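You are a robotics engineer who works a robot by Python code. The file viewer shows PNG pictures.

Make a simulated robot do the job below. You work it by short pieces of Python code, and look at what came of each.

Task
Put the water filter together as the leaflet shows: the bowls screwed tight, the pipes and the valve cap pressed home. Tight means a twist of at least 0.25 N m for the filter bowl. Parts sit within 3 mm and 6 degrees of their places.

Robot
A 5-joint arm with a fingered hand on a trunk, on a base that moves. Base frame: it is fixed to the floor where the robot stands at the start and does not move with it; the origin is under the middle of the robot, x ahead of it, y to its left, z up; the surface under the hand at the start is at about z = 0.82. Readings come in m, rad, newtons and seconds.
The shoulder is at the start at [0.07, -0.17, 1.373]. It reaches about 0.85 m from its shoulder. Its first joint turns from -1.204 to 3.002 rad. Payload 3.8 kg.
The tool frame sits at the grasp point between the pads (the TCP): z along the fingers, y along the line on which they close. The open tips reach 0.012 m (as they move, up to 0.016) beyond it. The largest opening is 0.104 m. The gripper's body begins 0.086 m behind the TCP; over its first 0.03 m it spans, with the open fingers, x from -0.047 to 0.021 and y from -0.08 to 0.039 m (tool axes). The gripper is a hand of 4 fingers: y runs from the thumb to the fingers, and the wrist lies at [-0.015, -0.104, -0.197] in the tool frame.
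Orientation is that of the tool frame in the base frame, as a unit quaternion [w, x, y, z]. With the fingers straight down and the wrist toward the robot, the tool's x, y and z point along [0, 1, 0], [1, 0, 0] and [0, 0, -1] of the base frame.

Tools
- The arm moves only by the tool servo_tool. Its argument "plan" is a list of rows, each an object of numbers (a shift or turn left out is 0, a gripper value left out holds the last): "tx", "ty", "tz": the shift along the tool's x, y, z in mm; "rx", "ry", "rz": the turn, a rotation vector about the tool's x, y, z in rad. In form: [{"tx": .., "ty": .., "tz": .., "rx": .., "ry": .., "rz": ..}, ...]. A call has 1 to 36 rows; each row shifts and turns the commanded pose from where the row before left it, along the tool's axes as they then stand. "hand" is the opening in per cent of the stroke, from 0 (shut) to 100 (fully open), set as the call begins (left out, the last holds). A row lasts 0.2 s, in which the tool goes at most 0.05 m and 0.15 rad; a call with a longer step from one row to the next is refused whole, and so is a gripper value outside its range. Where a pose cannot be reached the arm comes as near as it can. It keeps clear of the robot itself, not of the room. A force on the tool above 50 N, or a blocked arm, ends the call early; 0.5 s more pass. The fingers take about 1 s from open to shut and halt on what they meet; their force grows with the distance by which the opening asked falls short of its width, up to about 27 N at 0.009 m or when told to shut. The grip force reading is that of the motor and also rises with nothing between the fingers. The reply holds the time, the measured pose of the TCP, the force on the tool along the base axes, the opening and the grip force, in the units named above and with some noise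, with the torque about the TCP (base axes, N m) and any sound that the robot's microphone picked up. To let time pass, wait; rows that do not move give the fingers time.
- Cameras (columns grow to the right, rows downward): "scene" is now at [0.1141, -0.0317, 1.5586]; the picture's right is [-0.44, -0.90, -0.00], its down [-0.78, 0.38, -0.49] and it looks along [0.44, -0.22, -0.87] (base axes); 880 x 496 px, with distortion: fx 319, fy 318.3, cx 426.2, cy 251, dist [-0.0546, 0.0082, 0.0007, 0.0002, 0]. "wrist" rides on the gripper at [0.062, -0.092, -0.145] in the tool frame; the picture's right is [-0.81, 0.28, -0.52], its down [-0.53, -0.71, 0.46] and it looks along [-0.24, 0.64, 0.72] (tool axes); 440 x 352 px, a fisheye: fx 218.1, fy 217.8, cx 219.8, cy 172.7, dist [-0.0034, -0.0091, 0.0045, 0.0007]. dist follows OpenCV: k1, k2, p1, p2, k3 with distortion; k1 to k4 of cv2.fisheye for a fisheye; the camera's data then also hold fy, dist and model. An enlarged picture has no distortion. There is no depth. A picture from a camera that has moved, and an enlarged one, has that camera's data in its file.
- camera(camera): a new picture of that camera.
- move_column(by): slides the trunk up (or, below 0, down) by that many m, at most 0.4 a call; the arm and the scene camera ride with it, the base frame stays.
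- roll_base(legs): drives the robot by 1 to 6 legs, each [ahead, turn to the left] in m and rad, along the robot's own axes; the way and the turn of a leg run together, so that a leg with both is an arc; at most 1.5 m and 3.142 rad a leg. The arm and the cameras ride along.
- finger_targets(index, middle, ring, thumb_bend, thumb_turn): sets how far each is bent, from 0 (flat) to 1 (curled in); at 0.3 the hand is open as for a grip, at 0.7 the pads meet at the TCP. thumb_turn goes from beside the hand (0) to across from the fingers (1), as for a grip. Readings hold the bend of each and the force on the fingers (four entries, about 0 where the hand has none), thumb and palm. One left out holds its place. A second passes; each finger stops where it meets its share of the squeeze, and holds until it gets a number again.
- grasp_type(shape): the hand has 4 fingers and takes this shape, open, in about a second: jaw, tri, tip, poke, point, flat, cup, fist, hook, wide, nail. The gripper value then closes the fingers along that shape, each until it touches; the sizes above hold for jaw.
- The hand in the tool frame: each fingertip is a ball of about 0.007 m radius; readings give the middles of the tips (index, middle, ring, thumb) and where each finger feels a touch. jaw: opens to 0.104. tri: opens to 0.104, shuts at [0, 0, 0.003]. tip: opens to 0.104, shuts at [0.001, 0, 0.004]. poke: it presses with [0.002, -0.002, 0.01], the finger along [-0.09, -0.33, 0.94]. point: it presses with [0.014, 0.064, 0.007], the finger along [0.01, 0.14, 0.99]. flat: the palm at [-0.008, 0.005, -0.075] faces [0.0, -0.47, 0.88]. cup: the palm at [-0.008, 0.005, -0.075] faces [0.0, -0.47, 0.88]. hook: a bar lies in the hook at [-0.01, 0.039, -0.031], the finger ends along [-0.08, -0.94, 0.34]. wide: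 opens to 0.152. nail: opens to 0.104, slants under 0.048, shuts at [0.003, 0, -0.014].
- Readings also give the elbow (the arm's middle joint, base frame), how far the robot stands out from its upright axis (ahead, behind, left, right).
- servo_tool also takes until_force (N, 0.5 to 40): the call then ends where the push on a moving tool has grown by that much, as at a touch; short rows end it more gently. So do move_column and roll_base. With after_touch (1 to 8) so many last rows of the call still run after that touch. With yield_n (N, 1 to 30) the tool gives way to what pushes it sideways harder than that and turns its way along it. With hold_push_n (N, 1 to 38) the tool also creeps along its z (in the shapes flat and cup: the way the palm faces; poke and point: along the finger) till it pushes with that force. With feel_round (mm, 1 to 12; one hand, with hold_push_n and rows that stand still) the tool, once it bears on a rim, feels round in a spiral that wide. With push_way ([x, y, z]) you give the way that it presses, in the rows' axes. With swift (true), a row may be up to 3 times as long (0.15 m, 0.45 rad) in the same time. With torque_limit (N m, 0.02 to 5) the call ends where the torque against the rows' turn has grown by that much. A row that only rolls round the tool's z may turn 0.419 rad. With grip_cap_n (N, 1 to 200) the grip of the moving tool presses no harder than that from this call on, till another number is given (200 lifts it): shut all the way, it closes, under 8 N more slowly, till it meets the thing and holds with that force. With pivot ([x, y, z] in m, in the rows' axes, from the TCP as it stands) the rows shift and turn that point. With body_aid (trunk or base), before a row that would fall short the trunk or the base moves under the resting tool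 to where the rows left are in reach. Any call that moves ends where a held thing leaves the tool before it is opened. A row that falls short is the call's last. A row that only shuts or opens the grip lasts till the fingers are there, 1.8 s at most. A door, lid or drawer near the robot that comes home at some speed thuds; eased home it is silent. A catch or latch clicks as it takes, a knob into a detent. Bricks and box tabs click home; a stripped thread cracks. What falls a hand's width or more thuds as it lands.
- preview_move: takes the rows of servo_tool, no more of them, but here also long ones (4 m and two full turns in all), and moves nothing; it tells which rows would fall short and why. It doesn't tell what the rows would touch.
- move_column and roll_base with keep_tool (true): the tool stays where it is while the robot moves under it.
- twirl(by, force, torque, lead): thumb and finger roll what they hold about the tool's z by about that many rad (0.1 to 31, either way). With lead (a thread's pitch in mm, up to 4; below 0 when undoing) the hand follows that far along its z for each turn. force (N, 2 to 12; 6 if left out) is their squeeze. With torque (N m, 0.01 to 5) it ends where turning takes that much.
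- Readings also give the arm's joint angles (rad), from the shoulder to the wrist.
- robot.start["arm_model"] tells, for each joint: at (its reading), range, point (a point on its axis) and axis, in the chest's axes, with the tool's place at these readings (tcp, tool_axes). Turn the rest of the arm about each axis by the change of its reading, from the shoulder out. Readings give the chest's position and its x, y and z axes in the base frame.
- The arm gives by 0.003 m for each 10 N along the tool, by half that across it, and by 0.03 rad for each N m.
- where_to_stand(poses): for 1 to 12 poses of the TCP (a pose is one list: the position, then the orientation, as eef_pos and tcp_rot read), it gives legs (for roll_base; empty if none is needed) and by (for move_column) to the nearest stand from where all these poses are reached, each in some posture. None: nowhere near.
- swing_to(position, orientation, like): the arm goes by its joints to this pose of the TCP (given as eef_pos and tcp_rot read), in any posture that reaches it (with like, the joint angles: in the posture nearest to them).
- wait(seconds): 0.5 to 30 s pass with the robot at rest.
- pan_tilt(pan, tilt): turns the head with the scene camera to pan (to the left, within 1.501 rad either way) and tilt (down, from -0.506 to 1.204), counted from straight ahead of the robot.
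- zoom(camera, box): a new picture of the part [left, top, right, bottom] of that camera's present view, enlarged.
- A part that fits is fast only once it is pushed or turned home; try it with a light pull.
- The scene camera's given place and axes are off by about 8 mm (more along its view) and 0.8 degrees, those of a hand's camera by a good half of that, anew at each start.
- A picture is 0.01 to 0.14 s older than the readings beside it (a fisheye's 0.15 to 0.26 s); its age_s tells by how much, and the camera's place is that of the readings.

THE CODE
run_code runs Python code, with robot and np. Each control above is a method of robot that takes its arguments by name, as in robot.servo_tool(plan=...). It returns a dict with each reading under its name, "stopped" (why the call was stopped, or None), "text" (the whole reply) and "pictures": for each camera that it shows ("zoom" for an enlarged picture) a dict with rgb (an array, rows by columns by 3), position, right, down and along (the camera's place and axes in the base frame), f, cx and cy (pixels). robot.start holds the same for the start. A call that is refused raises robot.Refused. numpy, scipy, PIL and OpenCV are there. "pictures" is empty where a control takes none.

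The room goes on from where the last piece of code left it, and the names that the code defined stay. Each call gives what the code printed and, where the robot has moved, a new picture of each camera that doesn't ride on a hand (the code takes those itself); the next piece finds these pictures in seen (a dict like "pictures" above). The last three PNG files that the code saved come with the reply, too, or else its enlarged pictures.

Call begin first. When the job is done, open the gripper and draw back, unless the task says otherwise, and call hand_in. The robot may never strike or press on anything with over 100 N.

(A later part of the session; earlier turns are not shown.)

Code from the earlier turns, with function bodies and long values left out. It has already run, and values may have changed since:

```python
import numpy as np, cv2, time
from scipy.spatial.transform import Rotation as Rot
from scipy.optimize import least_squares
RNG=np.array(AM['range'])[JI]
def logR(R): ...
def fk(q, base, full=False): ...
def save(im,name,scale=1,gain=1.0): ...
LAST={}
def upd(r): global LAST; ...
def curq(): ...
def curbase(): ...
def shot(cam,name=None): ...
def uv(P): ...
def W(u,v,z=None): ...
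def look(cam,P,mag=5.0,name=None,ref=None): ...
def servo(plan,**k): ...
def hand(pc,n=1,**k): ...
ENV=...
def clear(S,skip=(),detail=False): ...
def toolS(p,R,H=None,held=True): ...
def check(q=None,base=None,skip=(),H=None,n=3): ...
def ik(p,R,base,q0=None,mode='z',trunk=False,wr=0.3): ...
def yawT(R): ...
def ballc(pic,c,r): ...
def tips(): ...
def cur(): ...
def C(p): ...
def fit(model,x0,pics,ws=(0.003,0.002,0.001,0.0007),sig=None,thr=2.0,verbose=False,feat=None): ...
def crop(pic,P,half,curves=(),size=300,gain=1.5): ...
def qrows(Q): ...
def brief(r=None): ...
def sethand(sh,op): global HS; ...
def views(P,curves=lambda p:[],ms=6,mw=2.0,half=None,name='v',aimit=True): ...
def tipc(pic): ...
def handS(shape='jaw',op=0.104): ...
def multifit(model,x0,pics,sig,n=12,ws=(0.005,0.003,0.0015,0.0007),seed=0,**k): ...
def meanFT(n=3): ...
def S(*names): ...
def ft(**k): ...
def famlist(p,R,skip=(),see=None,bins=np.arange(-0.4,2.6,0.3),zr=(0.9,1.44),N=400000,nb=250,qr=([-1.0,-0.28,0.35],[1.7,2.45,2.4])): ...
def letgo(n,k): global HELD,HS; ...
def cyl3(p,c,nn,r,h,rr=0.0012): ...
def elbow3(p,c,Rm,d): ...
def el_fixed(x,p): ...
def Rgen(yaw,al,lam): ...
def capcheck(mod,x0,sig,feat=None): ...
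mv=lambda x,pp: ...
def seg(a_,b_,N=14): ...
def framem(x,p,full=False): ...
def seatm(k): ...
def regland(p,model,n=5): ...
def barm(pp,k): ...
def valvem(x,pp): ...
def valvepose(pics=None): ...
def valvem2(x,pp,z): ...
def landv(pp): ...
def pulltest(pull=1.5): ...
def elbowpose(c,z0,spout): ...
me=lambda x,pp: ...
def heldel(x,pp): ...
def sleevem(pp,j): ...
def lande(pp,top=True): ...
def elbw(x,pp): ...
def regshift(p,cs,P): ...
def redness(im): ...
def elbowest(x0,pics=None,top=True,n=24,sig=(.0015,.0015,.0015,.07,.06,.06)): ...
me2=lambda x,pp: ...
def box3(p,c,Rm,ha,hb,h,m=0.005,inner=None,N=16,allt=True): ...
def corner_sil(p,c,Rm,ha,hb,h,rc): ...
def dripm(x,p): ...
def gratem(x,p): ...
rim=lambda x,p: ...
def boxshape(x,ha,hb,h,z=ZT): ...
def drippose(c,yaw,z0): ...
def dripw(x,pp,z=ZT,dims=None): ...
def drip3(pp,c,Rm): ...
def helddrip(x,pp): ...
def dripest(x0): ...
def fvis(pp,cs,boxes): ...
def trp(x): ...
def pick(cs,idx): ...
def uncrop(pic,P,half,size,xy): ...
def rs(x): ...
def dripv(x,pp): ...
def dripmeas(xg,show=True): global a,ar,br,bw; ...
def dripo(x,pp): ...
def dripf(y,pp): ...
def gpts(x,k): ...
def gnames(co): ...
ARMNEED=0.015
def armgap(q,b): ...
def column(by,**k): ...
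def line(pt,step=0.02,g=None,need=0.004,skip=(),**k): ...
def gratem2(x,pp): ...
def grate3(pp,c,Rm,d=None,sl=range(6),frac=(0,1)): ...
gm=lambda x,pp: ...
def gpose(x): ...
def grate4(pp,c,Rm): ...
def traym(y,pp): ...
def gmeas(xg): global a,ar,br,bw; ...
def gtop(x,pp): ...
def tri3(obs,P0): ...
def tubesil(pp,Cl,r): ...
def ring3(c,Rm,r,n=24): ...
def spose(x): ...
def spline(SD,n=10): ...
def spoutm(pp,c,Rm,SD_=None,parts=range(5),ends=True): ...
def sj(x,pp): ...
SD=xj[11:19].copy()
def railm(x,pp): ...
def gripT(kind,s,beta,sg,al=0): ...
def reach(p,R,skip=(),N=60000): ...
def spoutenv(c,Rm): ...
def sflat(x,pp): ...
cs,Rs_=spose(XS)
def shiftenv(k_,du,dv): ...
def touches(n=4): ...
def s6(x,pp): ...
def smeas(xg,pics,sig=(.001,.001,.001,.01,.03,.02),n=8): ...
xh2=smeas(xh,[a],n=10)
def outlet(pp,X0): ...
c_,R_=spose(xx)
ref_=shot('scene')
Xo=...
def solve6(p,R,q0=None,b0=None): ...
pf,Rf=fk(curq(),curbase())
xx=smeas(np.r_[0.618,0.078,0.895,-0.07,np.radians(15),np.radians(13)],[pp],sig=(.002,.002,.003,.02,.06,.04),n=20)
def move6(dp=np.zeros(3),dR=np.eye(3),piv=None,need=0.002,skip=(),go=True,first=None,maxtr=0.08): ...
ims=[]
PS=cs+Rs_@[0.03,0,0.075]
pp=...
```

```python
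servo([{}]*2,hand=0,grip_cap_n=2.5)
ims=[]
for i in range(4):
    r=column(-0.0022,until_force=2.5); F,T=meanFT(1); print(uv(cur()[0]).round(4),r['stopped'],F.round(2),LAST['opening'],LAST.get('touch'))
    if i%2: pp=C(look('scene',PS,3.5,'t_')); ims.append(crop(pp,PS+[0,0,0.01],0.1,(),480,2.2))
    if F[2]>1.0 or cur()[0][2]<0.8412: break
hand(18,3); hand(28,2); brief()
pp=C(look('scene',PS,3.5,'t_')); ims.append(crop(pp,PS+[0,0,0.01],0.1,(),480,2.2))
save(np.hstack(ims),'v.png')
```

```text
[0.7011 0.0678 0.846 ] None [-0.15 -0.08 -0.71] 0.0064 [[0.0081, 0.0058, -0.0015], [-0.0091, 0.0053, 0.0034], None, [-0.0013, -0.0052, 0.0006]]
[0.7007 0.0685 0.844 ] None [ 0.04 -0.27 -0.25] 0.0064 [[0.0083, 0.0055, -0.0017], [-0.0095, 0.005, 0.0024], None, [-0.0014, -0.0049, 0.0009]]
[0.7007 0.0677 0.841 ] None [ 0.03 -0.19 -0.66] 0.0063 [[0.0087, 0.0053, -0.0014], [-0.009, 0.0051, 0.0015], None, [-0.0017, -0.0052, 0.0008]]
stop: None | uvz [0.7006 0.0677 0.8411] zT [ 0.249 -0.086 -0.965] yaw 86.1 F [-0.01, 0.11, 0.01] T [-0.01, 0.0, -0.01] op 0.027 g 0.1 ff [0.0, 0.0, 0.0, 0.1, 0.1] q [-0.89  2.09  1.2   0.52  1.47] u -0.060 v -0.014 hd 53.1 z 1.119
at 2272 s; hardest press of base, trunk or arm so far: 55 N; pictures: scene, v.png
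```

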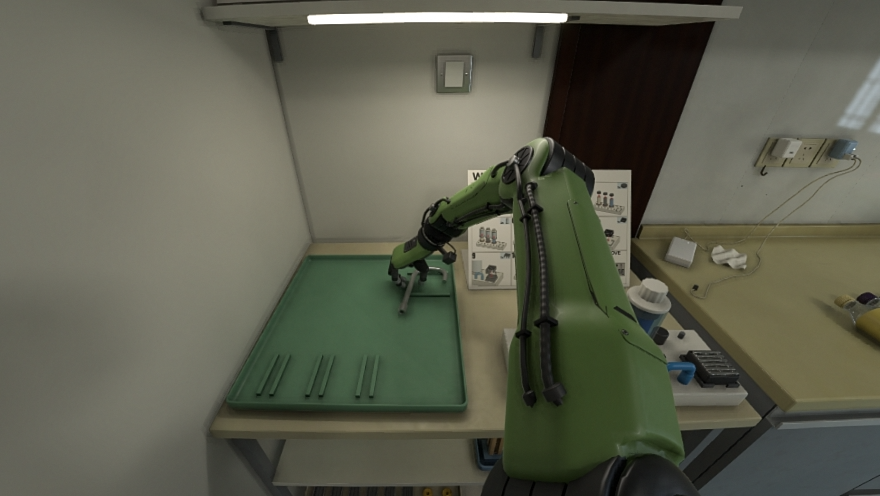

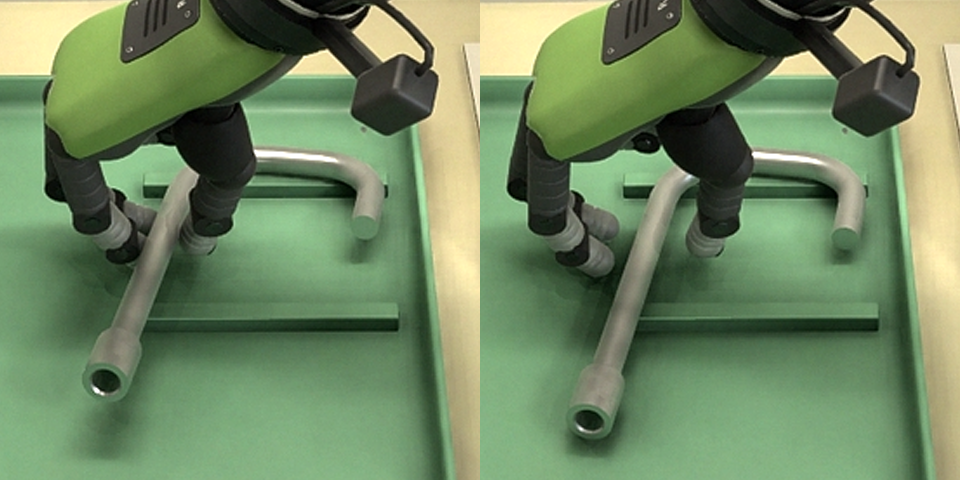

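```python
column(0.012,until_force=3); column(0.07,until_force=4)
a,bw=views(PS,ms=3.5,mw=1.6,aimit=True)
xf=multifit(sflat,np.r_[0.593,0.080,-0.13],[a],[.003,.003,.02],n=14,ws=(0.004,0.002,0.001,0.0006)); print(xf.round(4),np.degrees(xf[2]),fit.info)
XS=np.r_[xf[0],xf[1],0.838,xf[2],0,0]; cs,Rs_=spose(XS); ENV['spout']=spoutenv(cs,Rs_)
save(np.hstack([crop(a,PS,0.11,sflat(xf,a),750,2.2),crop(bw,PS,0.11,sflat(xf,bw),750,2.)]),'v.png')
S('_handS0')
see=[cs+Rs_@[0,0,s_] for s_ in (0.0,0.06,0.12)]+[cs+Rs_@[0.082,0,0.125]]
for beta in (10,0,-10):
    t_,Rt=gripT('C',0.132,beta,-1,0); pk=(cs+Rs_@t_,Rs_@Rt); print(beta,uv(pk[0]).round(3),clear(toolS(*pk,handS('tri',0.104),False),('spout',),3))
    _=famlist(*pk,skip=('spout',),see=see,bins=np.array([1.5,1.9,2.15,2.45]))
```

```text
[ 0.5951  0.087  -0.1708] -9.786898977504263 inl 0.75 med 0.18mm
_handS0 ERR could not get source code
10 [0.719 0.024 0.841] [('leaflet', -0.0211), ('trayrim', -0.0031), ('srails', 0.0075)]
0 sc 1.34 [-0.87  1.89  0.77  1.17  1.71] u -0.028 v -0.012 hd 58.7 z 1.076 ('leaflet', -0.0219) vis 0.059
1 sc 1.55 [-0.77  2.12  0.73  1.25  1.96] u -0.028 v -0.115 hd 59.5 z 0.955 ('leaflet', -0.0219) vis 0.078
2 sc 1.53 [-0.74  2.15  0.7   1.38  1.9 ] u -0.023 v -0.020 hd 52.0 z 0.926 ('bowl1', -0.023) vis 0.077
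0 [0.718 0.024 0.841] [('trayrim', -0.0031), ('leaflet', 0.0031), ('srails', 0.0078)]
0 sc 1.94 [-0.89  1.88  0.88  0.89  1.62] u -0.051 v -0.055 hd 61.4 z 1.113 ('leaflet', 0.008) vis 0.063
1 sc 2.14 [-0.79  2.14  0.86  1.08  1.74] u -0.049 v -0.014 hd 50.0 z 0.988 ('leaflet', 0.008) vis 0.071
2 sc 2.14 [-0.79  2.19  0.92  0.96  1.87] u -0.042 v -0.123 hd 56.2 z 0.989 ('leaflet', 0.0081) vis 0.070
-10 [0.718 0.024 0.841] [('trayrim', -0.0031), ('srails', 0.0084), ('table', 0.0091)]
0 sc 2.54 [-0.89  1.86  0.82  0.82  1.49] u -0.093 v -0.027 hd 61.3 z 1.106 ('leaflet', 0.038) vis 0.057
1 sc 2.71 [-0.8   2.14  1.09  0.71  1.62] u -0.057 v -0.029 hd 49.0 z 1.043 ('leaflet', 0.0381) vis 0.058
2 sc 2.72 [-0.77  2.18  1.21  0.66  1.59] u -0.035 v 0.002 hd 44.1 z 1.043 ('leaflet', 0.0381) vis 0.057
at 2279 s; hardest press of base, trunk or arm so far: 55 N; pictures: scene, v.png
```

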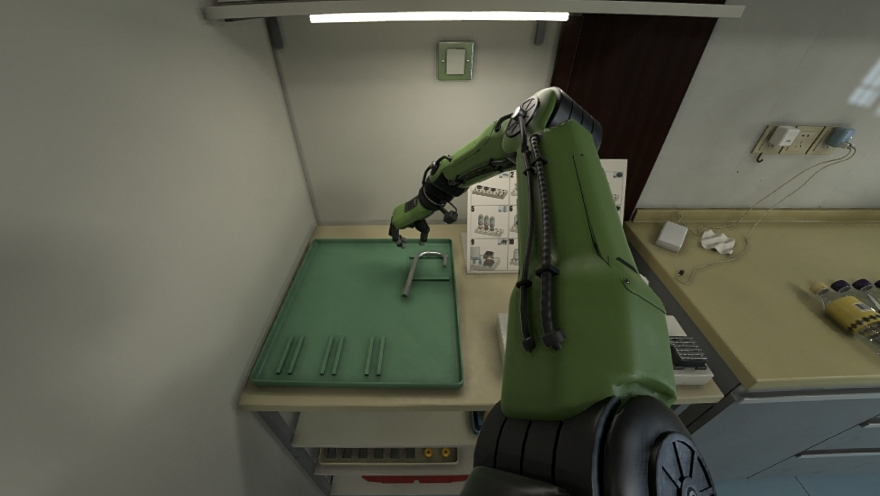

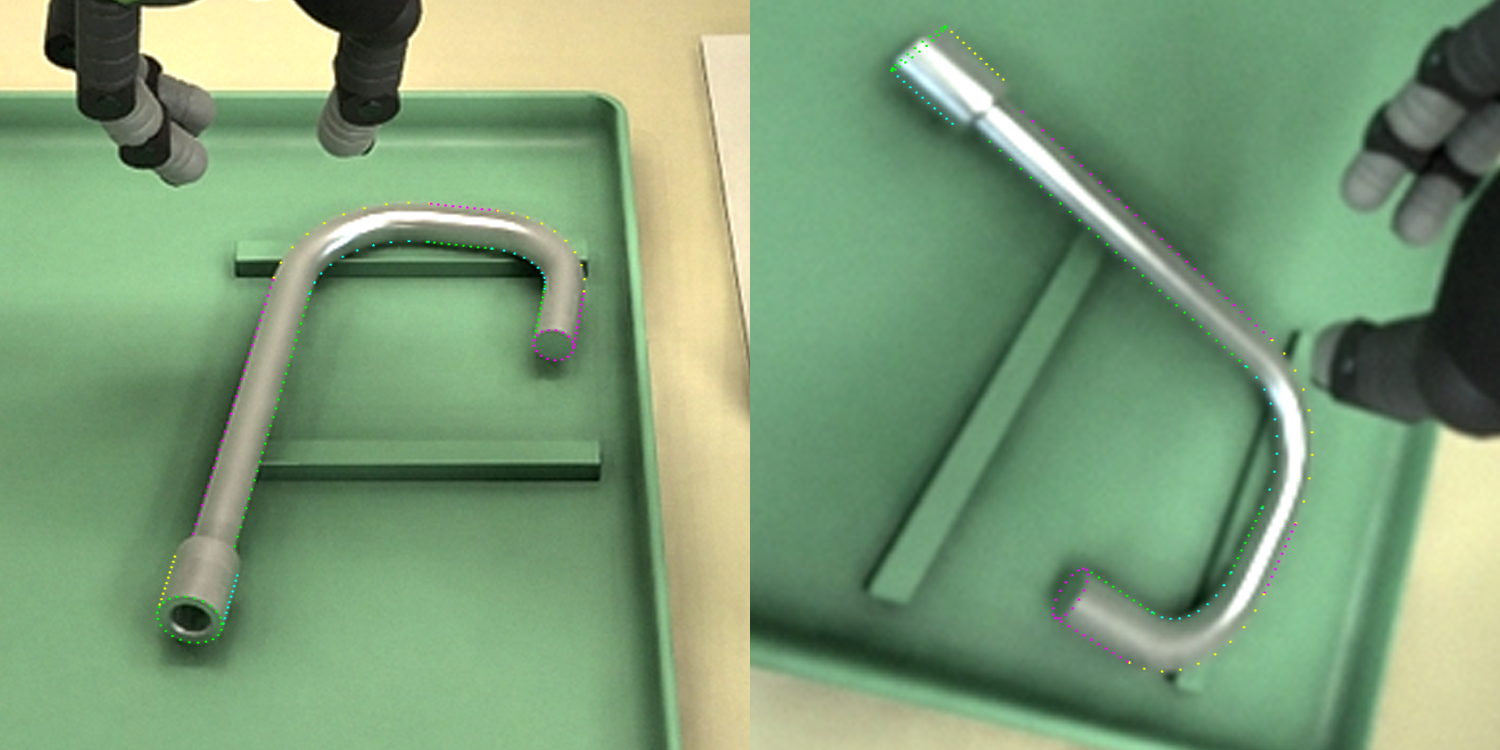

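```python
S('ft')
sethand('jaw',0.104); print(LAST['bend'],LAST['fingertips'])
r=ft(middle=0.2,ring=0.2); print(LAST['bend'],LAST['fingertips'],LAST['opening'])
TT=[]
for i in range(4):
    upd(robot.wait(seconds=0.5)); TT.append(LAST['fingertips'])
TT=np.mean(TT,0); print((TT*1e3).round(1))
def rimm(x,pp): return [seg(W(0.66,x[0]+x[1]*(0.66-0.72),0.836),W(0.79,x[0]+x[1]*(0.79-0.72),0.836),40)]
a=C(look('scene',W(0.72,-0.03,0.835),6,'t_'))
save(crop(a,W(0.72,-0.03,0.835),0.04,[seg(W(0.66,v_,0.836),W(0.79,v_,0.836),60) for v_ in (-0.035,-0.04,-0.045)]+sflat(xf,a),800,2.2),'v.png')
```

```text
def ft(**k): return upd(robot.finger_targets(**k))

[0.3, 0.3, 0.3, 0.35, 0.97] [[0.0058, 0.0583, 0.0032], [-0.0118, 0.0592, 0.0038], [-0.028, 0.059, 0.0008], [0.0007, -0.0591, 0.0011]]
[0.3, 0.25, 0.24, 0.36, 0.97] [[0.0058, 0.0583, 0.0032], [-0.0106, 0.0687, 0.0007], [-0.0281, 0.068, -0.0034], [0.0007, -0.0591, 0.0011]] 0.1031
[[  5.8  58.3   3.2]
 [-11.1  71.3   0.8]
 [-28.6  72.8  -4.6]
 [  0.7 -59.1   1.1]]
at 2284 s; hardest press of base, trunk or arm so far: 55 N; pictures: scene, v.png
```

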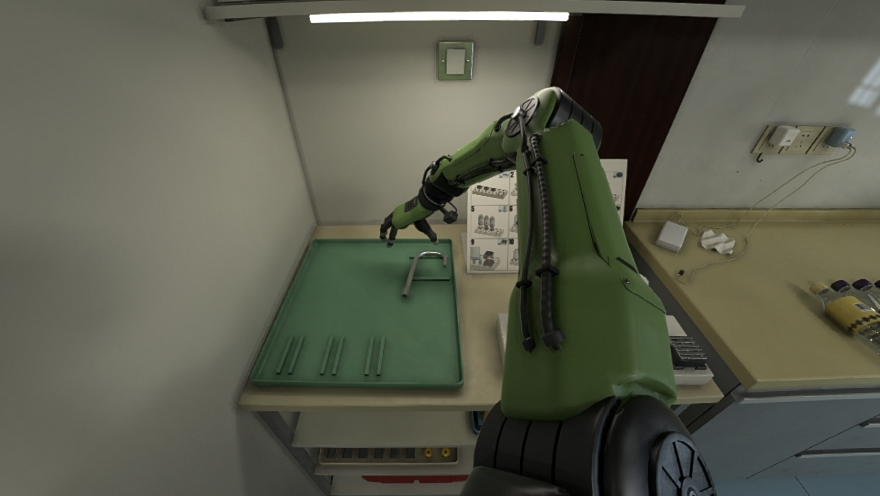

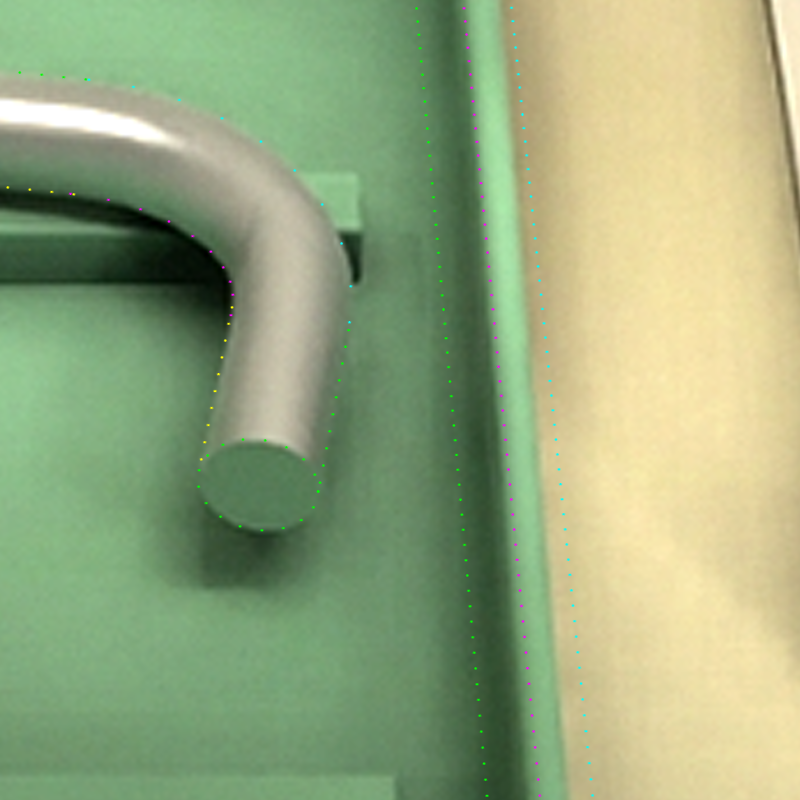

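```python
P=cur()[0]+[0,0,0.01]
a,bw=views(P,ms=4,mw=1.5,aimit=False)
save(np.hstack([crop(a,P,0.09,tipc(a),800,2.6),crop(bw,P,0.09,tipc(bw),800,2.)]),'v.png')
print(np.round(handS('jaw',0.104)[:30]*1e3,0))
```

```text
[[  0. -60.   3.   8.]
 [  0. -59.  -4.   8.]
 [  0. -58. -11.   9.]
 [  0. -57. -18.   9.]
 [  0. -53. -30.  10.]
 [  0. -50. -41.  10.]
 [  0. -47. -53.  11.]
 [  0. -43. -59.  13.]
 [  0. -38. -64.  15.]
 [  0. -34. -70.  17.]
 [  0. -33. -78.  17.]
 [  0. -32. -87.  18.]
 [  0. -31. -95.  18.]
 [  6.  60.   4.   8.]
 [  6.  60.  -1.   8.]
 [  7.  60.  -7.   8.]
 [  7.  61. -12.   8.]
 [  8.  61. -21.   9.]
 [  8.  61. -29.   9.]
 [  9.  61. -38.  10.]
 [ 10.  51. -53.  10.]
 [ 11.  40. -68.  10.]
 [ 12.  30. -83.  11.]
 [-11.  60.   4.   8.]
 [-11.  60.  -1.   8.]
 [-11.  60.  -7.   8.]
 [-11.  61. -12.   8.]
 [-11.  61. -21.   9.]
 [-11.  61. -29.   9.]
 [-11.  61. -38.  10.]]
at 2284 s; hardest press of base, trunk or arm so far: 55 N; pictures: v.png
```

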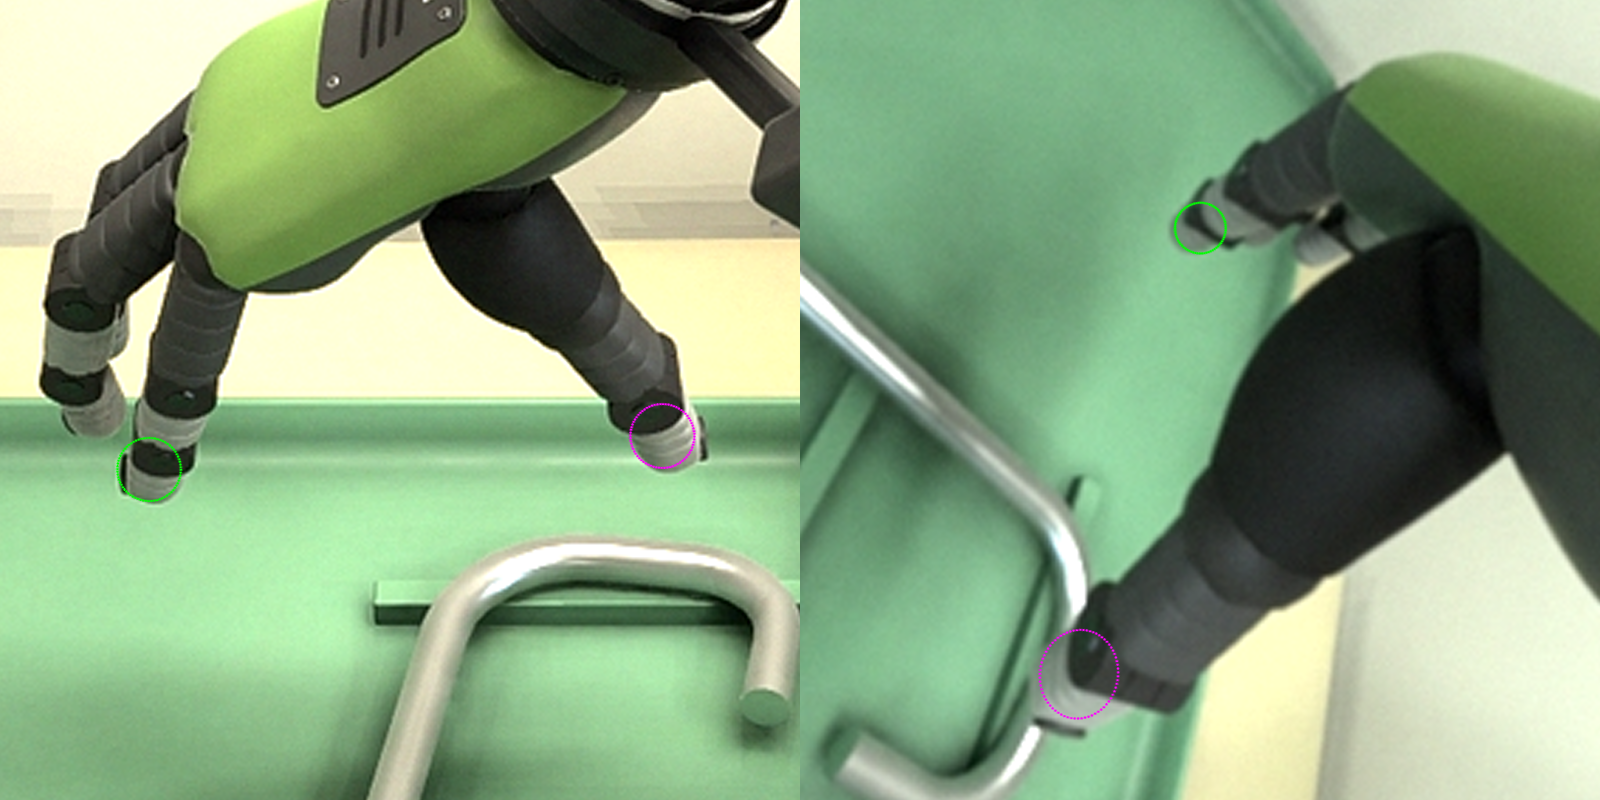

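```python
ft(thumb_bend=0.385,index=0.285,middle=0.2,ring=0.2); upd(robot.wait(seconds=0.5)); print(LAST['bend'],LAST['fingertips'])
def tipsT(n=3):
    T_=[]
    for i in range(n): upd(robot.wait(seconds=0.5)); T_.append(LAST['fingertips'])
    return np.mean(T_,0)
TT=tipsT(1); print(TT*1e3)
HS=handS('jaw',0.10); 
def pinchpose(c,Rm,TT,s=0.133,beta=-10,gap=0.001,dn=0.0):
    """tool pose that puts the thumb beside the outlet stub and the thumb-index line along -e1"""
    d=TT[0]-TT[3]; d/=np.linalg.norm(d); A=Rot.align_vectors([d],[[0,1.,0]])[0].as_matrix()
    _,Rt=gripT('C',s,beta,-1,0); R=Rm@Rt@A.T
    th=c+Rm@[SD[4]+SD[0]+0.007+gap,0,s]+[0,0,dn]; return th-R@TT[3],R
for beta in (-5,-10,-14):
    pk=pinchpose(cs,Rs_,TT,beta=beta,dn=0.0055); print(beta,uv(pk[0]).round(4),round(yawT(pk[1]),1),clear(toolS(*pk),('spout',),3))
    q,dt,res=solve6(*pk); b1=curbase(); b1[3]+=dt; print('  ',q.round(2),round(b1[3],3),res.round(3),armgap(q,b1))
```

```text
[0.3, 0.2, 0.2, 0.22, 0.97] [[0.006, 0.0603, 0.0027], [-0.011, 0.0752, 0.0012], [-0.0288, 0.074, -0.0041], [-0.0005, -0.0627, 0.0011]]
[[  6.   60.3   2.7]
 [-11.   75.2   1.2]
 [-28.8  74.   -4.1]
 [  0.  -64.1  -0.3]]
-5 [0.7237 0.0324 0.845 ] 77.6 [('srails', 0.0055), ('trayrim', 0.0076), ('table', 0.0134)]
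   [-0.82  2.03  0.96  0.83  1.65] 1.059 [-0.  0.  0. -0. -0. -0.] ('leaflet', 0.0238)
-10 [0.7236 0.0324 0.8453] 77.7 [('srails', 0.0068), ('trayrim', 0.0076), ('table', 0.0135)]
   [-0.82  1.99  1.08  0.64  1.56] 1.095 [-0. -0.  0. -0. -0. -0.] ('leaflet', 0.038)
-14 [0.7234 0.0325 0.8455] 77.9 [('trayrim', 0.0076), ('srails', 0.0079), ('table', 0.0135)]
   [-0.82  1.96  1.16  0.51  1.49] 1.114 [-0. -0.  0. -0. -0. -0.] ('leaflet', 0.0471)
at 2287 s; hardest press of base, trunk or arm so far: 55 N; pictures: scene
```

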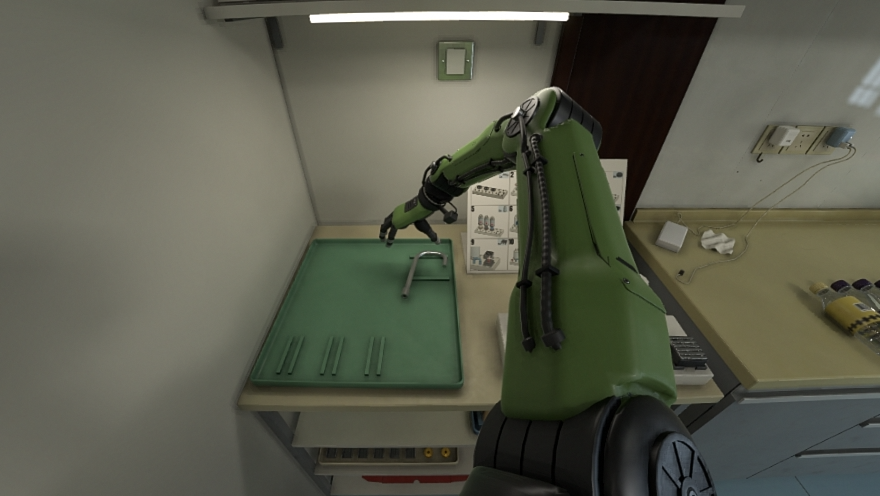

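```python
for tb in (0.42,0.46,0.50,0.54):
    ft(thumb_bend=tb); upd(robot.wait(seconds=0.5)); print(tb,LAST['bend'],LAST['fingertips'][3],LAST['fingertips'][0],LAST['opening'])
P=cur()[0]+[0,0,0.01]
a,bw=views(P,ms=4,mw=1.5,aimit=False)
save(np.hstack([crop(a,P,0.09,tipc(a),800,2.6),crop(bw,P,0.09,tipc(bw),800,2.)]),'v.png')
```

```text
0.42 [0.29, 0.2, 0.2, 0.28, 0.97] [0.0, -0.0661, -0.0016] [0.0055, 0.0594, 0.0022] 0.1104
0.46 [0.29, 0.2, 0.2, 0.22, 0.97] [0.0005, -0.0647, -0.0002] [0.0055, 0.0594, 0.0022] 0.1086
0.5 [0.29, 0.2, 0.2, 0.33, 0.97] [0.001, -0.0604, 0.001] [0.0055, 0.0594, 0.0022] 0.1047
0.54 [0.29, 0.2, 0.2, 0.33, 0.97] [0.0011, -0.0546, 0.0029] [0.0055, 0.0594, 0.0022] 0.099
at 2294 s; hardest press of base, trunk or arm so far: 55 N; pictures: scene, v.png
```

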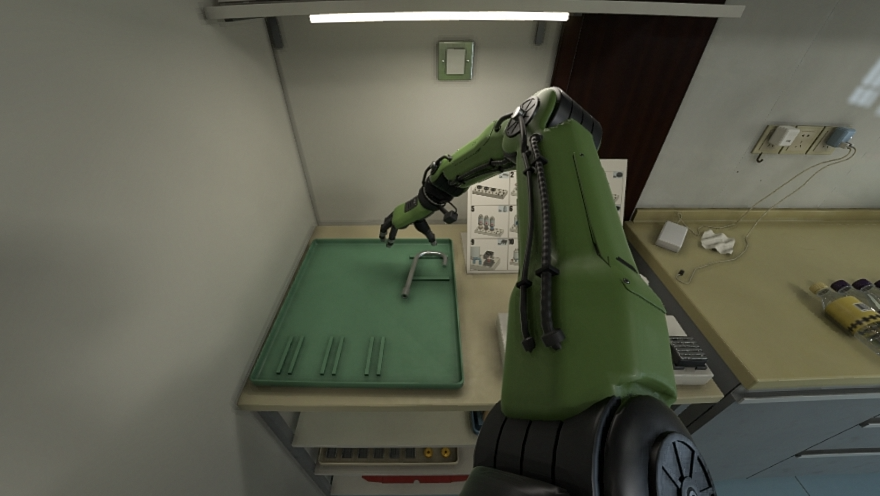

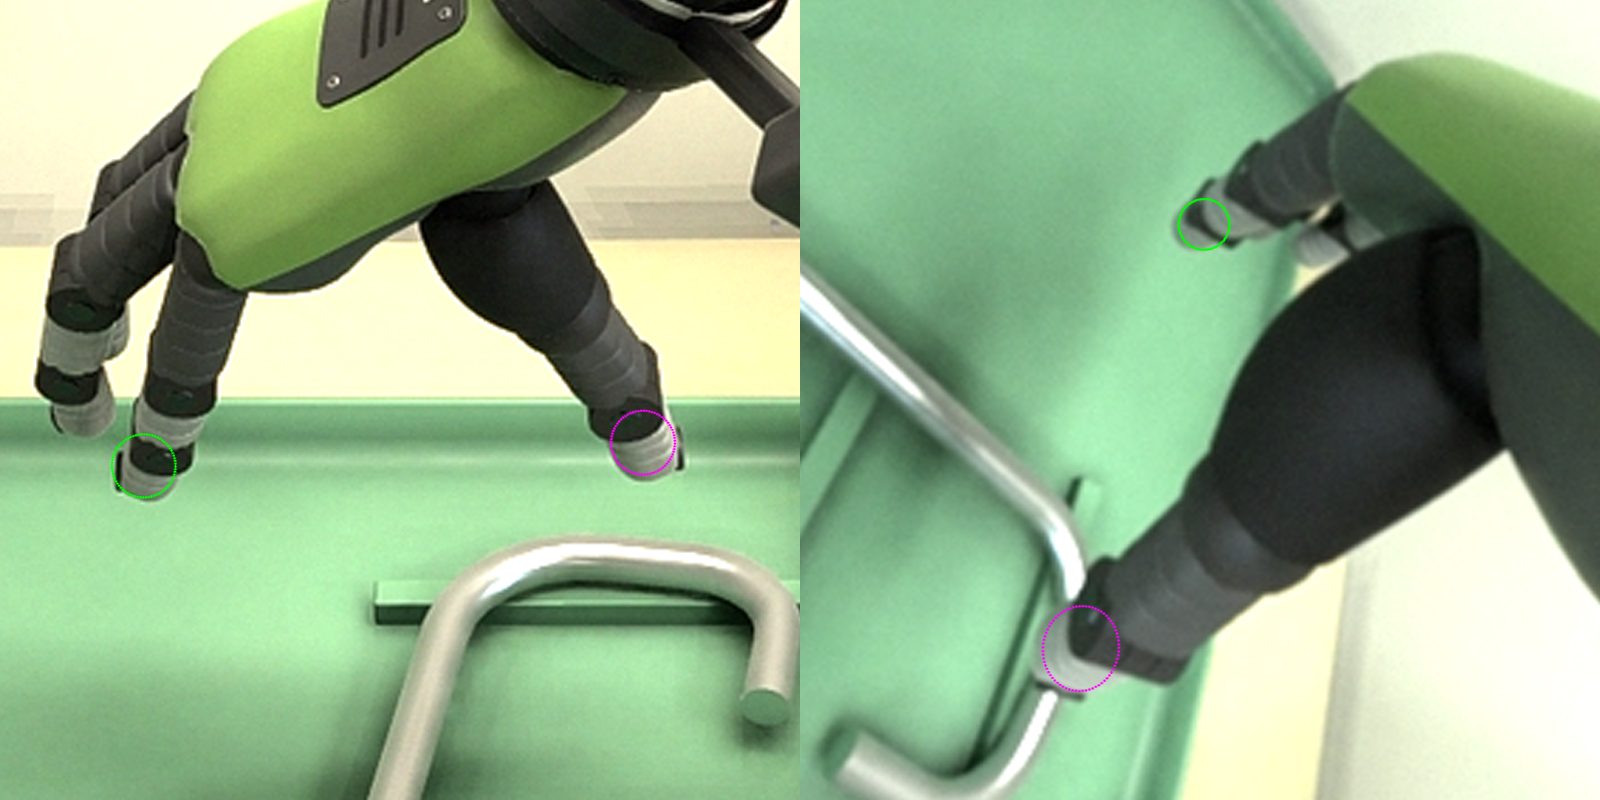

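```python
ft(index=0.16,ring=0.16,middle=0.25,thumb_bend=0.58); upd(robot.wait(seconds=1.0)); print(LAST['bend'],LAST['fingertips'],LAST['opening'])
for tb,mi in ((0.60,0.265),):
    ft(thumb_bend=tb,middle=mi); upd(robot.wait(seconds=0.5)); print(tb,mi,LAST['bend'],LAST['fingertips'],LAST['opening'])
def tipc4(pic): return [ballc(pic,t_,0.0072) for t_ in tips()]
a,bw=views(P,ms=4,mw=1.5,aimit=False)
save(np.hstack([crop(a,P,0.09,tipc4(a),800,2.6),crop(bw,P,0.09,tipc4(bw),800,2.)]),'v.png')
```

```text
[0.29, 0.25, 0.16, 0.35, 0.97] [[0.0068, 0.0625, 0.0013], [-0.0106, 0.0669, 0.0032], [-0.0293, 0.0793, -0.0081], [0.0032, -0.0443, 0.0039]] 0.0914
0.6 0.265 [0.2, 0.26, 0.16, 0.34, 0.97] [[0.0079, 0.0729, -0.0053], [-0.0111, 0.0657, 0.0026], [-0.0293, 0.0793, -0.0081], [0.0027, -0.0387, 0.0043]] 0.0976
at 2298 s; hardest press of base, trunk or arm so far: 55 N; pictures: scene, v.png
```

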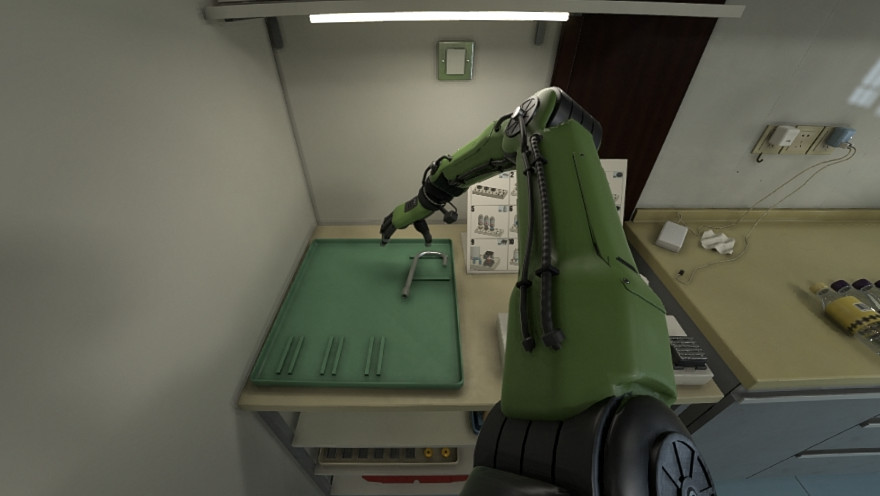

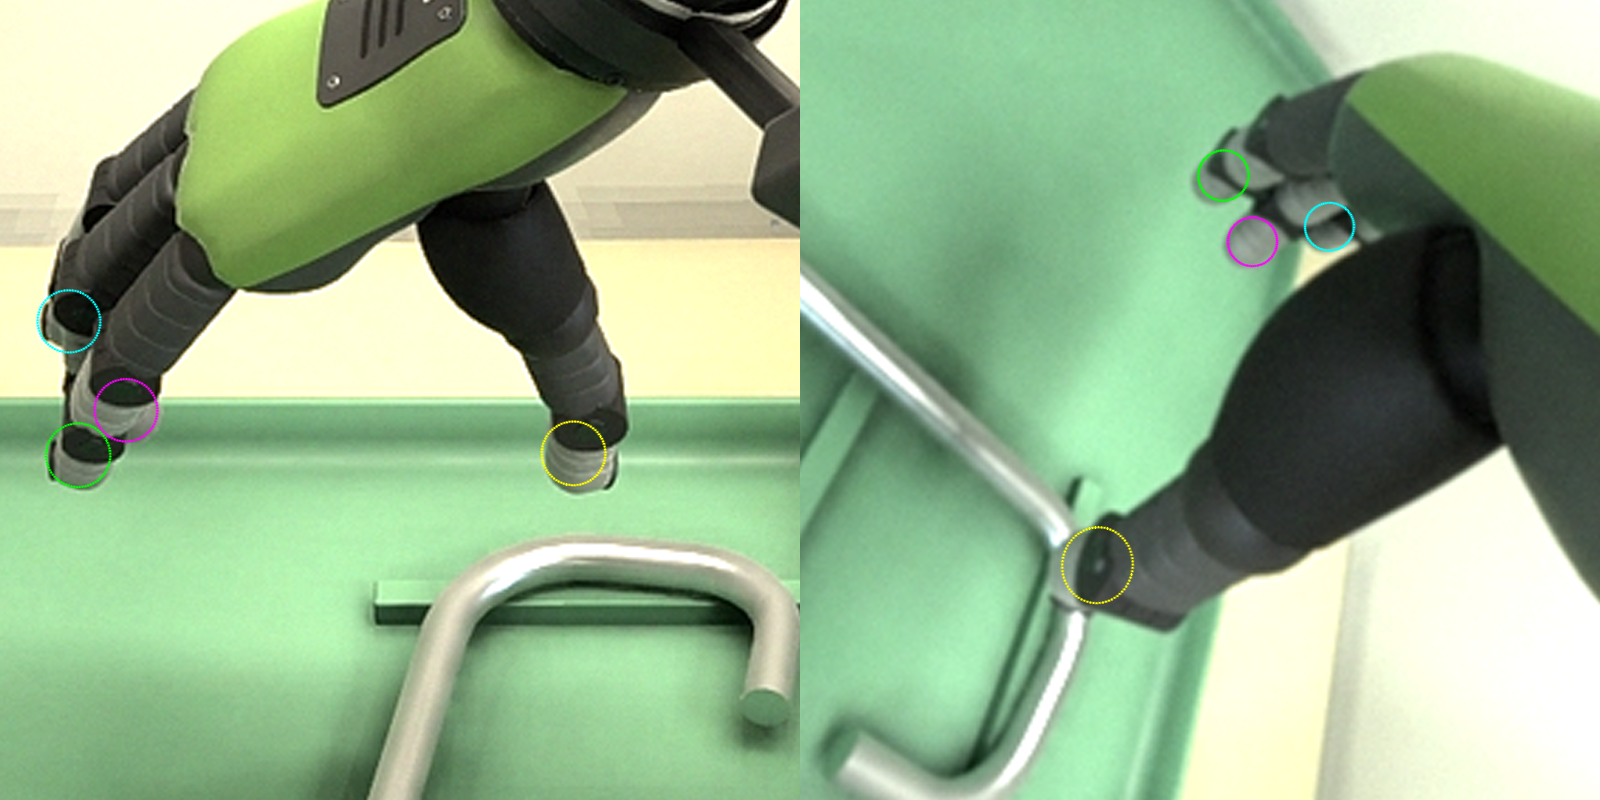

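```python
ft(thumb_bend=0.55,middle=0.21); upd(robot.wait(seconds=0.5)); ft(thumb_bend=0.575,middle=0.235); upd(robot.wait(seconds=1.0)); print(LAST['bend'],LAST['fingertips'])
TT=np.array(LAST['fingertips'])
def handP():
    H_=handS('jaw',0.076); keep_=H_[:,1]<0; H2=handS('jaw',0.104)
    ex=[[0.008,0.073,-0.005,0.008],[0.009,0.066,-0.025,0.009],[-0.011,0.069,0.003,0.008],[-0.011,0.074,-0.012,0.008],[-0.011,0.073,-0.035,0.01],[-0.029,0.08,-0.008,0.008],[-0.029,0.08,-0.03,0.009]]
    return np.vstack([H_[keep_],H2[(H2[:,1]>=0)&(H2[:,2]<-0.03)],ex])
HS=handP()
def pinchpose(c,Rm,TT,s=0.133,beta=-10,gap=0.001,dn=0.0):
    m_=TT[1].copy(); m_[1]=TT[3][1]+0.105; m_[2]=0.0035; d=m_-TT[3]; d/=np.linalg.norm(d); A=Rot.align_vectors([d],[[0,1.,0]])[0].as_matrix()
    _,Rt=gripT('C',s,beta,-1,0); R=Rm@Rt@A.T
    th=c+Rm@[SD[4]+SD[0]+0.007+gap,0,s]+[0,0,dn]; return th-R@TT[3],R
for beta in (-5,-10,-14):
    pk=pinchpose(cs,Rs_,TT,beta=beta,dn=0.007); print(beta,uv(pk[0]).round(4),round(yawT(pk[1]),1),clear(toolS(*pk),('spout',),3))
    q,dt,res=solve6(*pk); b1=curbase(); b1[3]+=dt; print('  ',q.round(2),round(b1[3],3),res.round(3),armgap(q,b1))
```

```text
[0.21, 0.23, 0.16, 0.33, 0.98] [[0.0076, 0.0702, -0.0015], [-0.0107, 0.0712, 0.002], [-0.0293, 0.0793, -0.0081], [0.0012, -0.0524, 0.003]]
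-5 [0.7139 0.0221 0.8478] 86.7 [('trayrim', 0.0098), ('leaflet', 0.0149), ('table', 0.0181)]
   [-0.83  2.04  0.89  0.99  1.53] 1.054 [-0.  0.  0. -0. -0. -0.] ('leaflet', 0.0201)
-10 [0.7136 0.0222 0.8474] 86.6 [('trayrim', 0.0099), ('table', 0.0181), ('srails', 0.02)]
   [-0.85  2.    1.02  0.78  1.43] 1.098 [-0.  0.  0. -0. -0. -0.] ('leaflet', 0.0351)
-14 [0.7135 0.0222 0.847 ] 86.6 [('trayrim', 0.0099), ('table', 0.0181), ('srails', 0.02)]
   [-0.86  1.97  1.11  0.64  1.37] 1.121 [-0.  0.  0. -0. -0. -0.] ('leaflet', 0.0466)
at 2302 s; hardest press of base, trunk or arm so far: 55 N; pictures: scene
```

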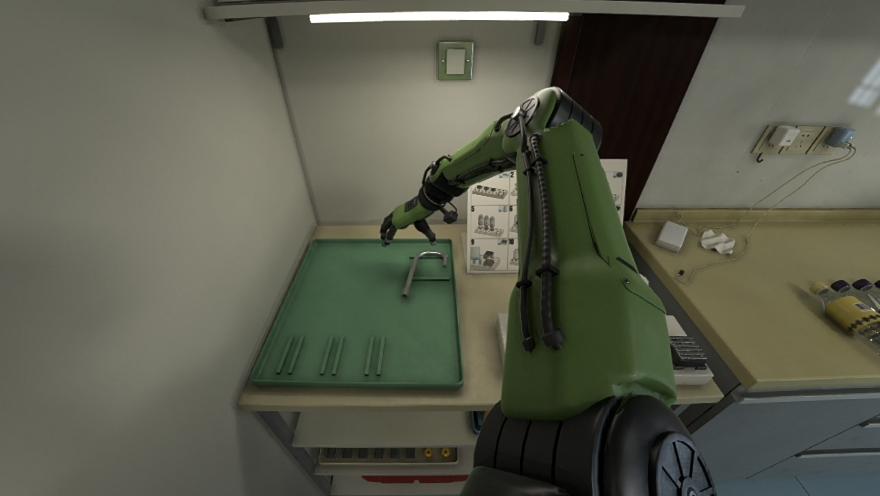

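```python
for i in range(2):
    ft(thumb_bend=0.578); upd(robot.wait(seconds=0.5)); print(LAST['bend'],LAST['fingertips'])
TT=np.array(LAST['fingertips'])
def goto6(p,R,**k):
    pm,Rm=cur(); move6(p-pm,R@Rm.T,**k)
pk=pinchpose(cs,Rs_,TT,beta=-12,gap=0.0015,dn=0.007)
goto6(pk[0]+[0,0,0.07],pk[1],need=0.01); goto6(pk[0]+[0,0,0.07],pk[1],need=0.01); brief()
column(pk[0][2]+0.015-cur()[0][2],until_force=3); meanFT(2); brief(); print(uv(pk[0]))
PG=cs+Rs_@[0.041,0,0.133]
a,bw=views(PG,ms=4.5,mw=1.6,aimit=True)
save(np.hstack([crop(a,PG,0.075,sflat(xf,a)+tipc4(a),800,2.2),crop(bw,PG,0.075,sflat(xf,bw)+tipc4(bw),800,2.)]),'v.png')
print([(Rs_.T@(t_-cs)).round(4) for t_ in tips()])
```

```text
[0.19, 0.23, 0.16, 0.33, 0.97] [[0.0082, 0.0724, -0.0042], [-0.0107, 0.0712, 0.002], [-0.0293, 0.0793, -0.0081], [0.002, -0.0538, 0.0041]]
[0.19, 0.23, 0.16, 0.33, 0.97] [[0.0078, 0.0743, -0.0046], [-0.0107, 0.0712, 0.002], [-0.0293, 0.0793, -0.0081], [0.0021, -0.0521, 0.0028]]
move6 dq [ 0.031 -0.105 -0.138  0.197 -0.074] trunk -0.0162 res 0.0 [('leaflet', 0.0382)] [('leaflet', 0.0784)]
move6 dq [ 0.002  0.007 -0.02   0.024  0.008] trunk -0.0060 res 0.0 [('leaflet', 0.0394)] [('leaflet', 0.077)]
stop: None | uvz [0.7142 0.0197 0.917 ] zT [ 0.207 -0.03  -0.978] yaw 87.0 F [-0.2, 0.6, 0.2] T [0.0, 0.0, -0.02] op 0.1049 g 0.1 ff [0.0, 0.0, 0.0, 0.0, 0.1] q [-0.85  1.99  1.05  0.73  1.4 ] u -0.060 v -0.015 hd 53.1 z 1.177
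stop: None | uvz [0.7154 0.02   0.8614] zT [ 0.207 -0.03  -0.978] yaw 87.0 F [0.32, 0.23, -0.17] T [0.02, 0.03, -0.01] op 0.1034 g 0.0 ff [0.1, 0.0, 0.1, 0.0, 0.0] q [-0.85  1.99  1.05  0.73  1.4 ] u -0.060 v -0.015 hd 53.1 z 1.121
[0.7139 0.0214 0.8472]
[array([-0.0162, -0.0198,  0.1152]), array([-0.0263, -0.0222,  0.1322]), array([-0.0365, -0.0358,  0.1472]), array([ 0.0965, -0.0198,  0.1349])]
at 2315 s; hardest press of base, trunk or arm so far: 55 N; pictures: scene, v.png
```

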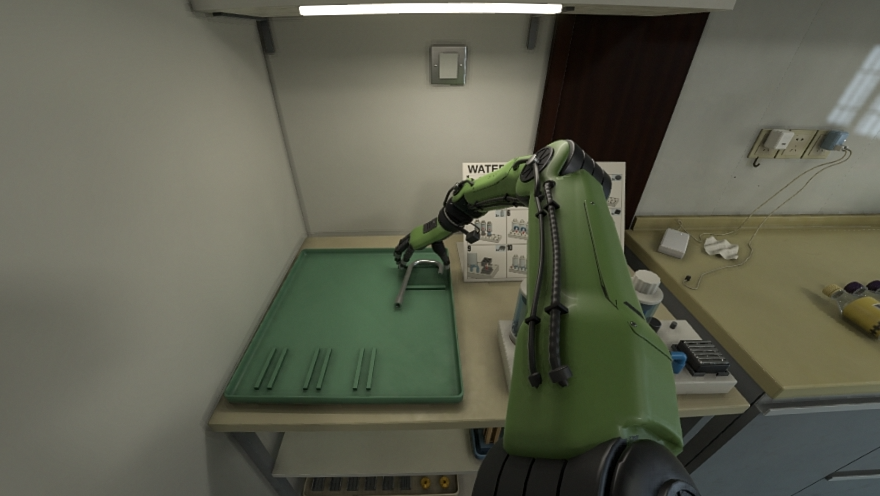

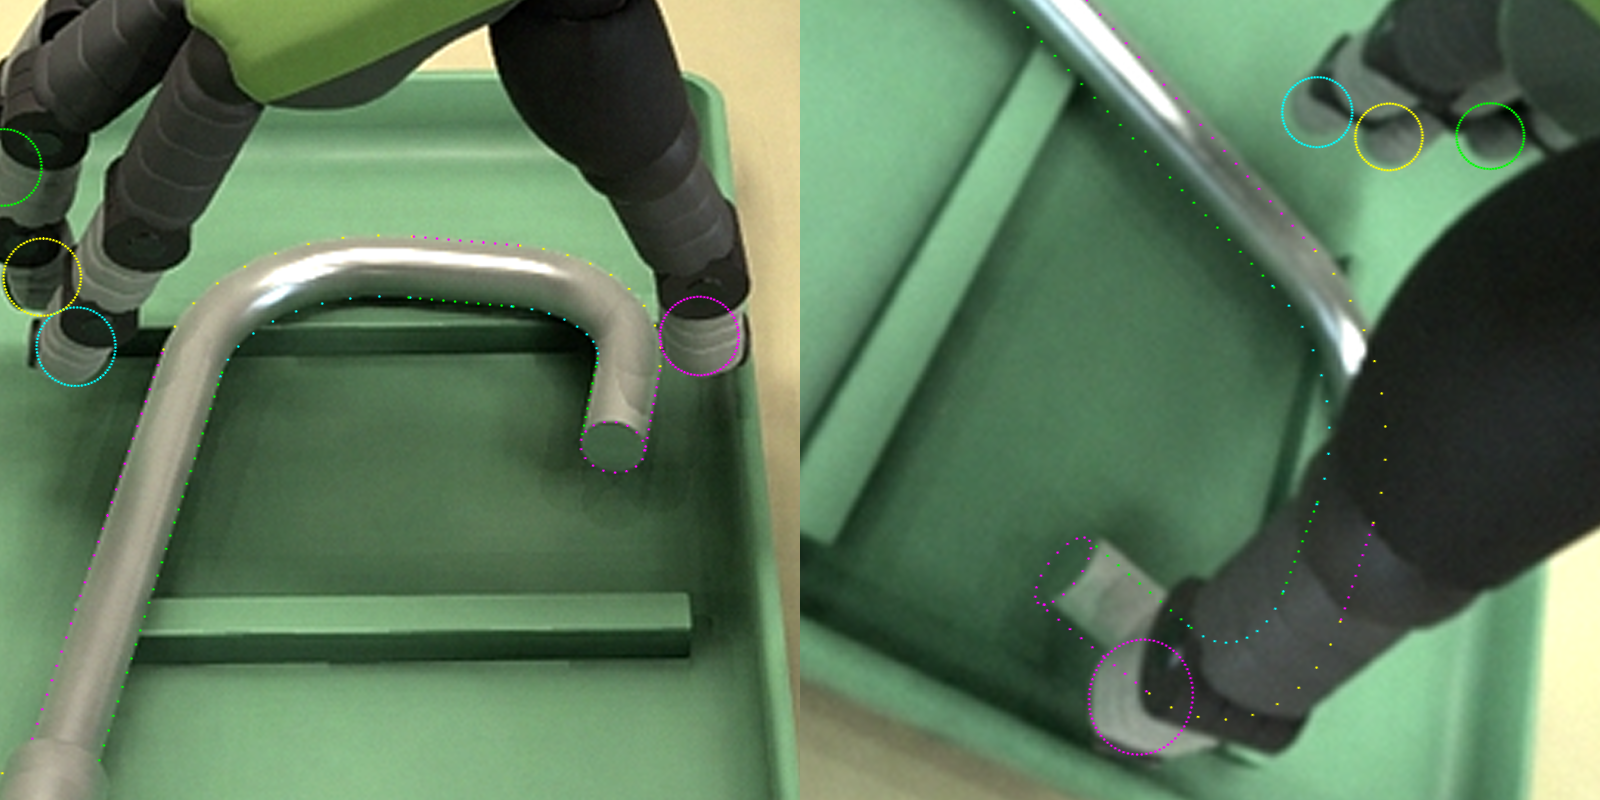

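```python
for i in range(3):
    upd(robot.wait(seconds=1.0)); print(LAST['bend'],LAST['fingertips'],LAST['shape'])
ft(index=0.10); upd(robot.wait(seconds=1.0)); print(LAST['bend'],LAST['fingertips'],LAST['shape'])
ft(thumb_bend=0.595); upd(robot.wait(seconds=1.0)); print(LAST['bend'],LAST['fingertips'],LAST['shape'])
for i in range(3):
    upd(robot.wait(seconds=2.0)); print(LAST['bend'],LAST['fingertips'],LAST['shape'])
print(LAST['text'])
```

```text
[0.28, 0.23, 0.16, 0.33, 0.97] [[0.0074, 0.0639, 0.0007], [-0.0107, 0.0712, 0.002], [-0.0293, 0.0793, -0.0081], [0.0017, -0.0506, 0.0047]] fingers
[0.24, 0.23, 0.16, 0.33, 0.97] [[0.0076, 0.069, -0.0024], [-0.0107, 0.0712, 0.002], [-0.0293, 0.0793, -0.0081], [0.0033, -0.0456, 0.0041]] fingers
[0.17, 0.23, 0.16, 0.33, 0.98] [[0.0078, 0.0761, -0.0059], [-0.0107, 0.0712, 0.002], [-0.0293, 0.0793, -0.0081], [0.0027, -0.0413, 0.0028]] fingers
[0.3, 0.23, 0.16, 0.39, 0.97] [[0.0066, 0.0581, 0.0027], [-0.0107, 0.0712, 0.002], [-0.0293, 0.0793, -0.0081], [0.0045, -0.0346, 0.0043]] fingers
[0.28, 0.23, 0.16, 0.59, 0.97] [[0.0082, 0.064, -0.0005], [-0.0107, 0.0712, 0.002], [-0.0293, 0.0793, -0.0081], [0.0053, -0.0241, 0.004]] fingers
[0.17, 0.23, 0.16, 0.47, 0.97] [[0.0095, 0.0764, -0.0058], [-0.0107, 0.0712, 0.002], [-0.0293, 0.0793, -0.0081], [0.0053, -0.0241, 0.004]] fingers
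[0.21, 0.23, 0.16, 0.44, 0.97] [[0.009, 0.0695, -0.0026], [-0.0107, 0.0712, 0.002], [-0.0293, 0.0793, -0.0081], [0.0047, -0.0268, 0.0043]] fingers
[0.22, 0.23, 0.16, 0.6, 0.97] [[0.0089, 0.0714, -0.0029], [-0.0107, 0.0712, 0.002], [-0.0293, 0.0793, -0.0081], [0.0054, -0.0229, 0.0041]] fingers
time_s: 2329.0
eef_pos: [0.6994, -0.1516, 0.8627]
tcp_rot: [0.102, 0.146, 0.984, -0.025]
ft_force: [0.7, -0.3, 0.8]
mean force: [0.18, -0.07, 0.15]
torque: [0.01, -0.01, 0.02]
opening: 0.0797
gripper_force: 0.1
shape: fingers
bend: [0.22, 0.23, 0.16, 0.6, 0.97]
finger forces: [0.0, 0.1, 0.1, 0.0, 0.0, 0.0]
fingertips: [[0.0089, 0.0714, -0.0029], [-0.0107, 0.0712, 0.002], [-0.0293, 0.0793, -0.0081], [0.0054, -0.0229, 0.0041]]
joint angles: [-0.853, 1.99, 0.0, 1.052, 0.0, 0.728, 1.395]
elbow: [0.392, -0.2499, 1.1909]
trunk travel left (down, up): [-0.574, 0.366]
robot x, y, heading: [-0.0612, -0.0007, 0.684]
stands out: [0.587, 0.272, 0.309, 0.687]
chest position: [-0.0616, -0.0003, 1.1213]
chest axes: [[0.7765, 0.6301, 0.0], [-0.6301, 0.7765, 0.0003], [0.0002, -0.0002, 1.0]]
head pan, tilt: [-0.948, 0.6]
hardest press of base, trunk or arm so far: 55 N
stops so far: 3
at 2329 s; hardest press of base, trunk or arm so far: 55 N; pictures: scene
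```

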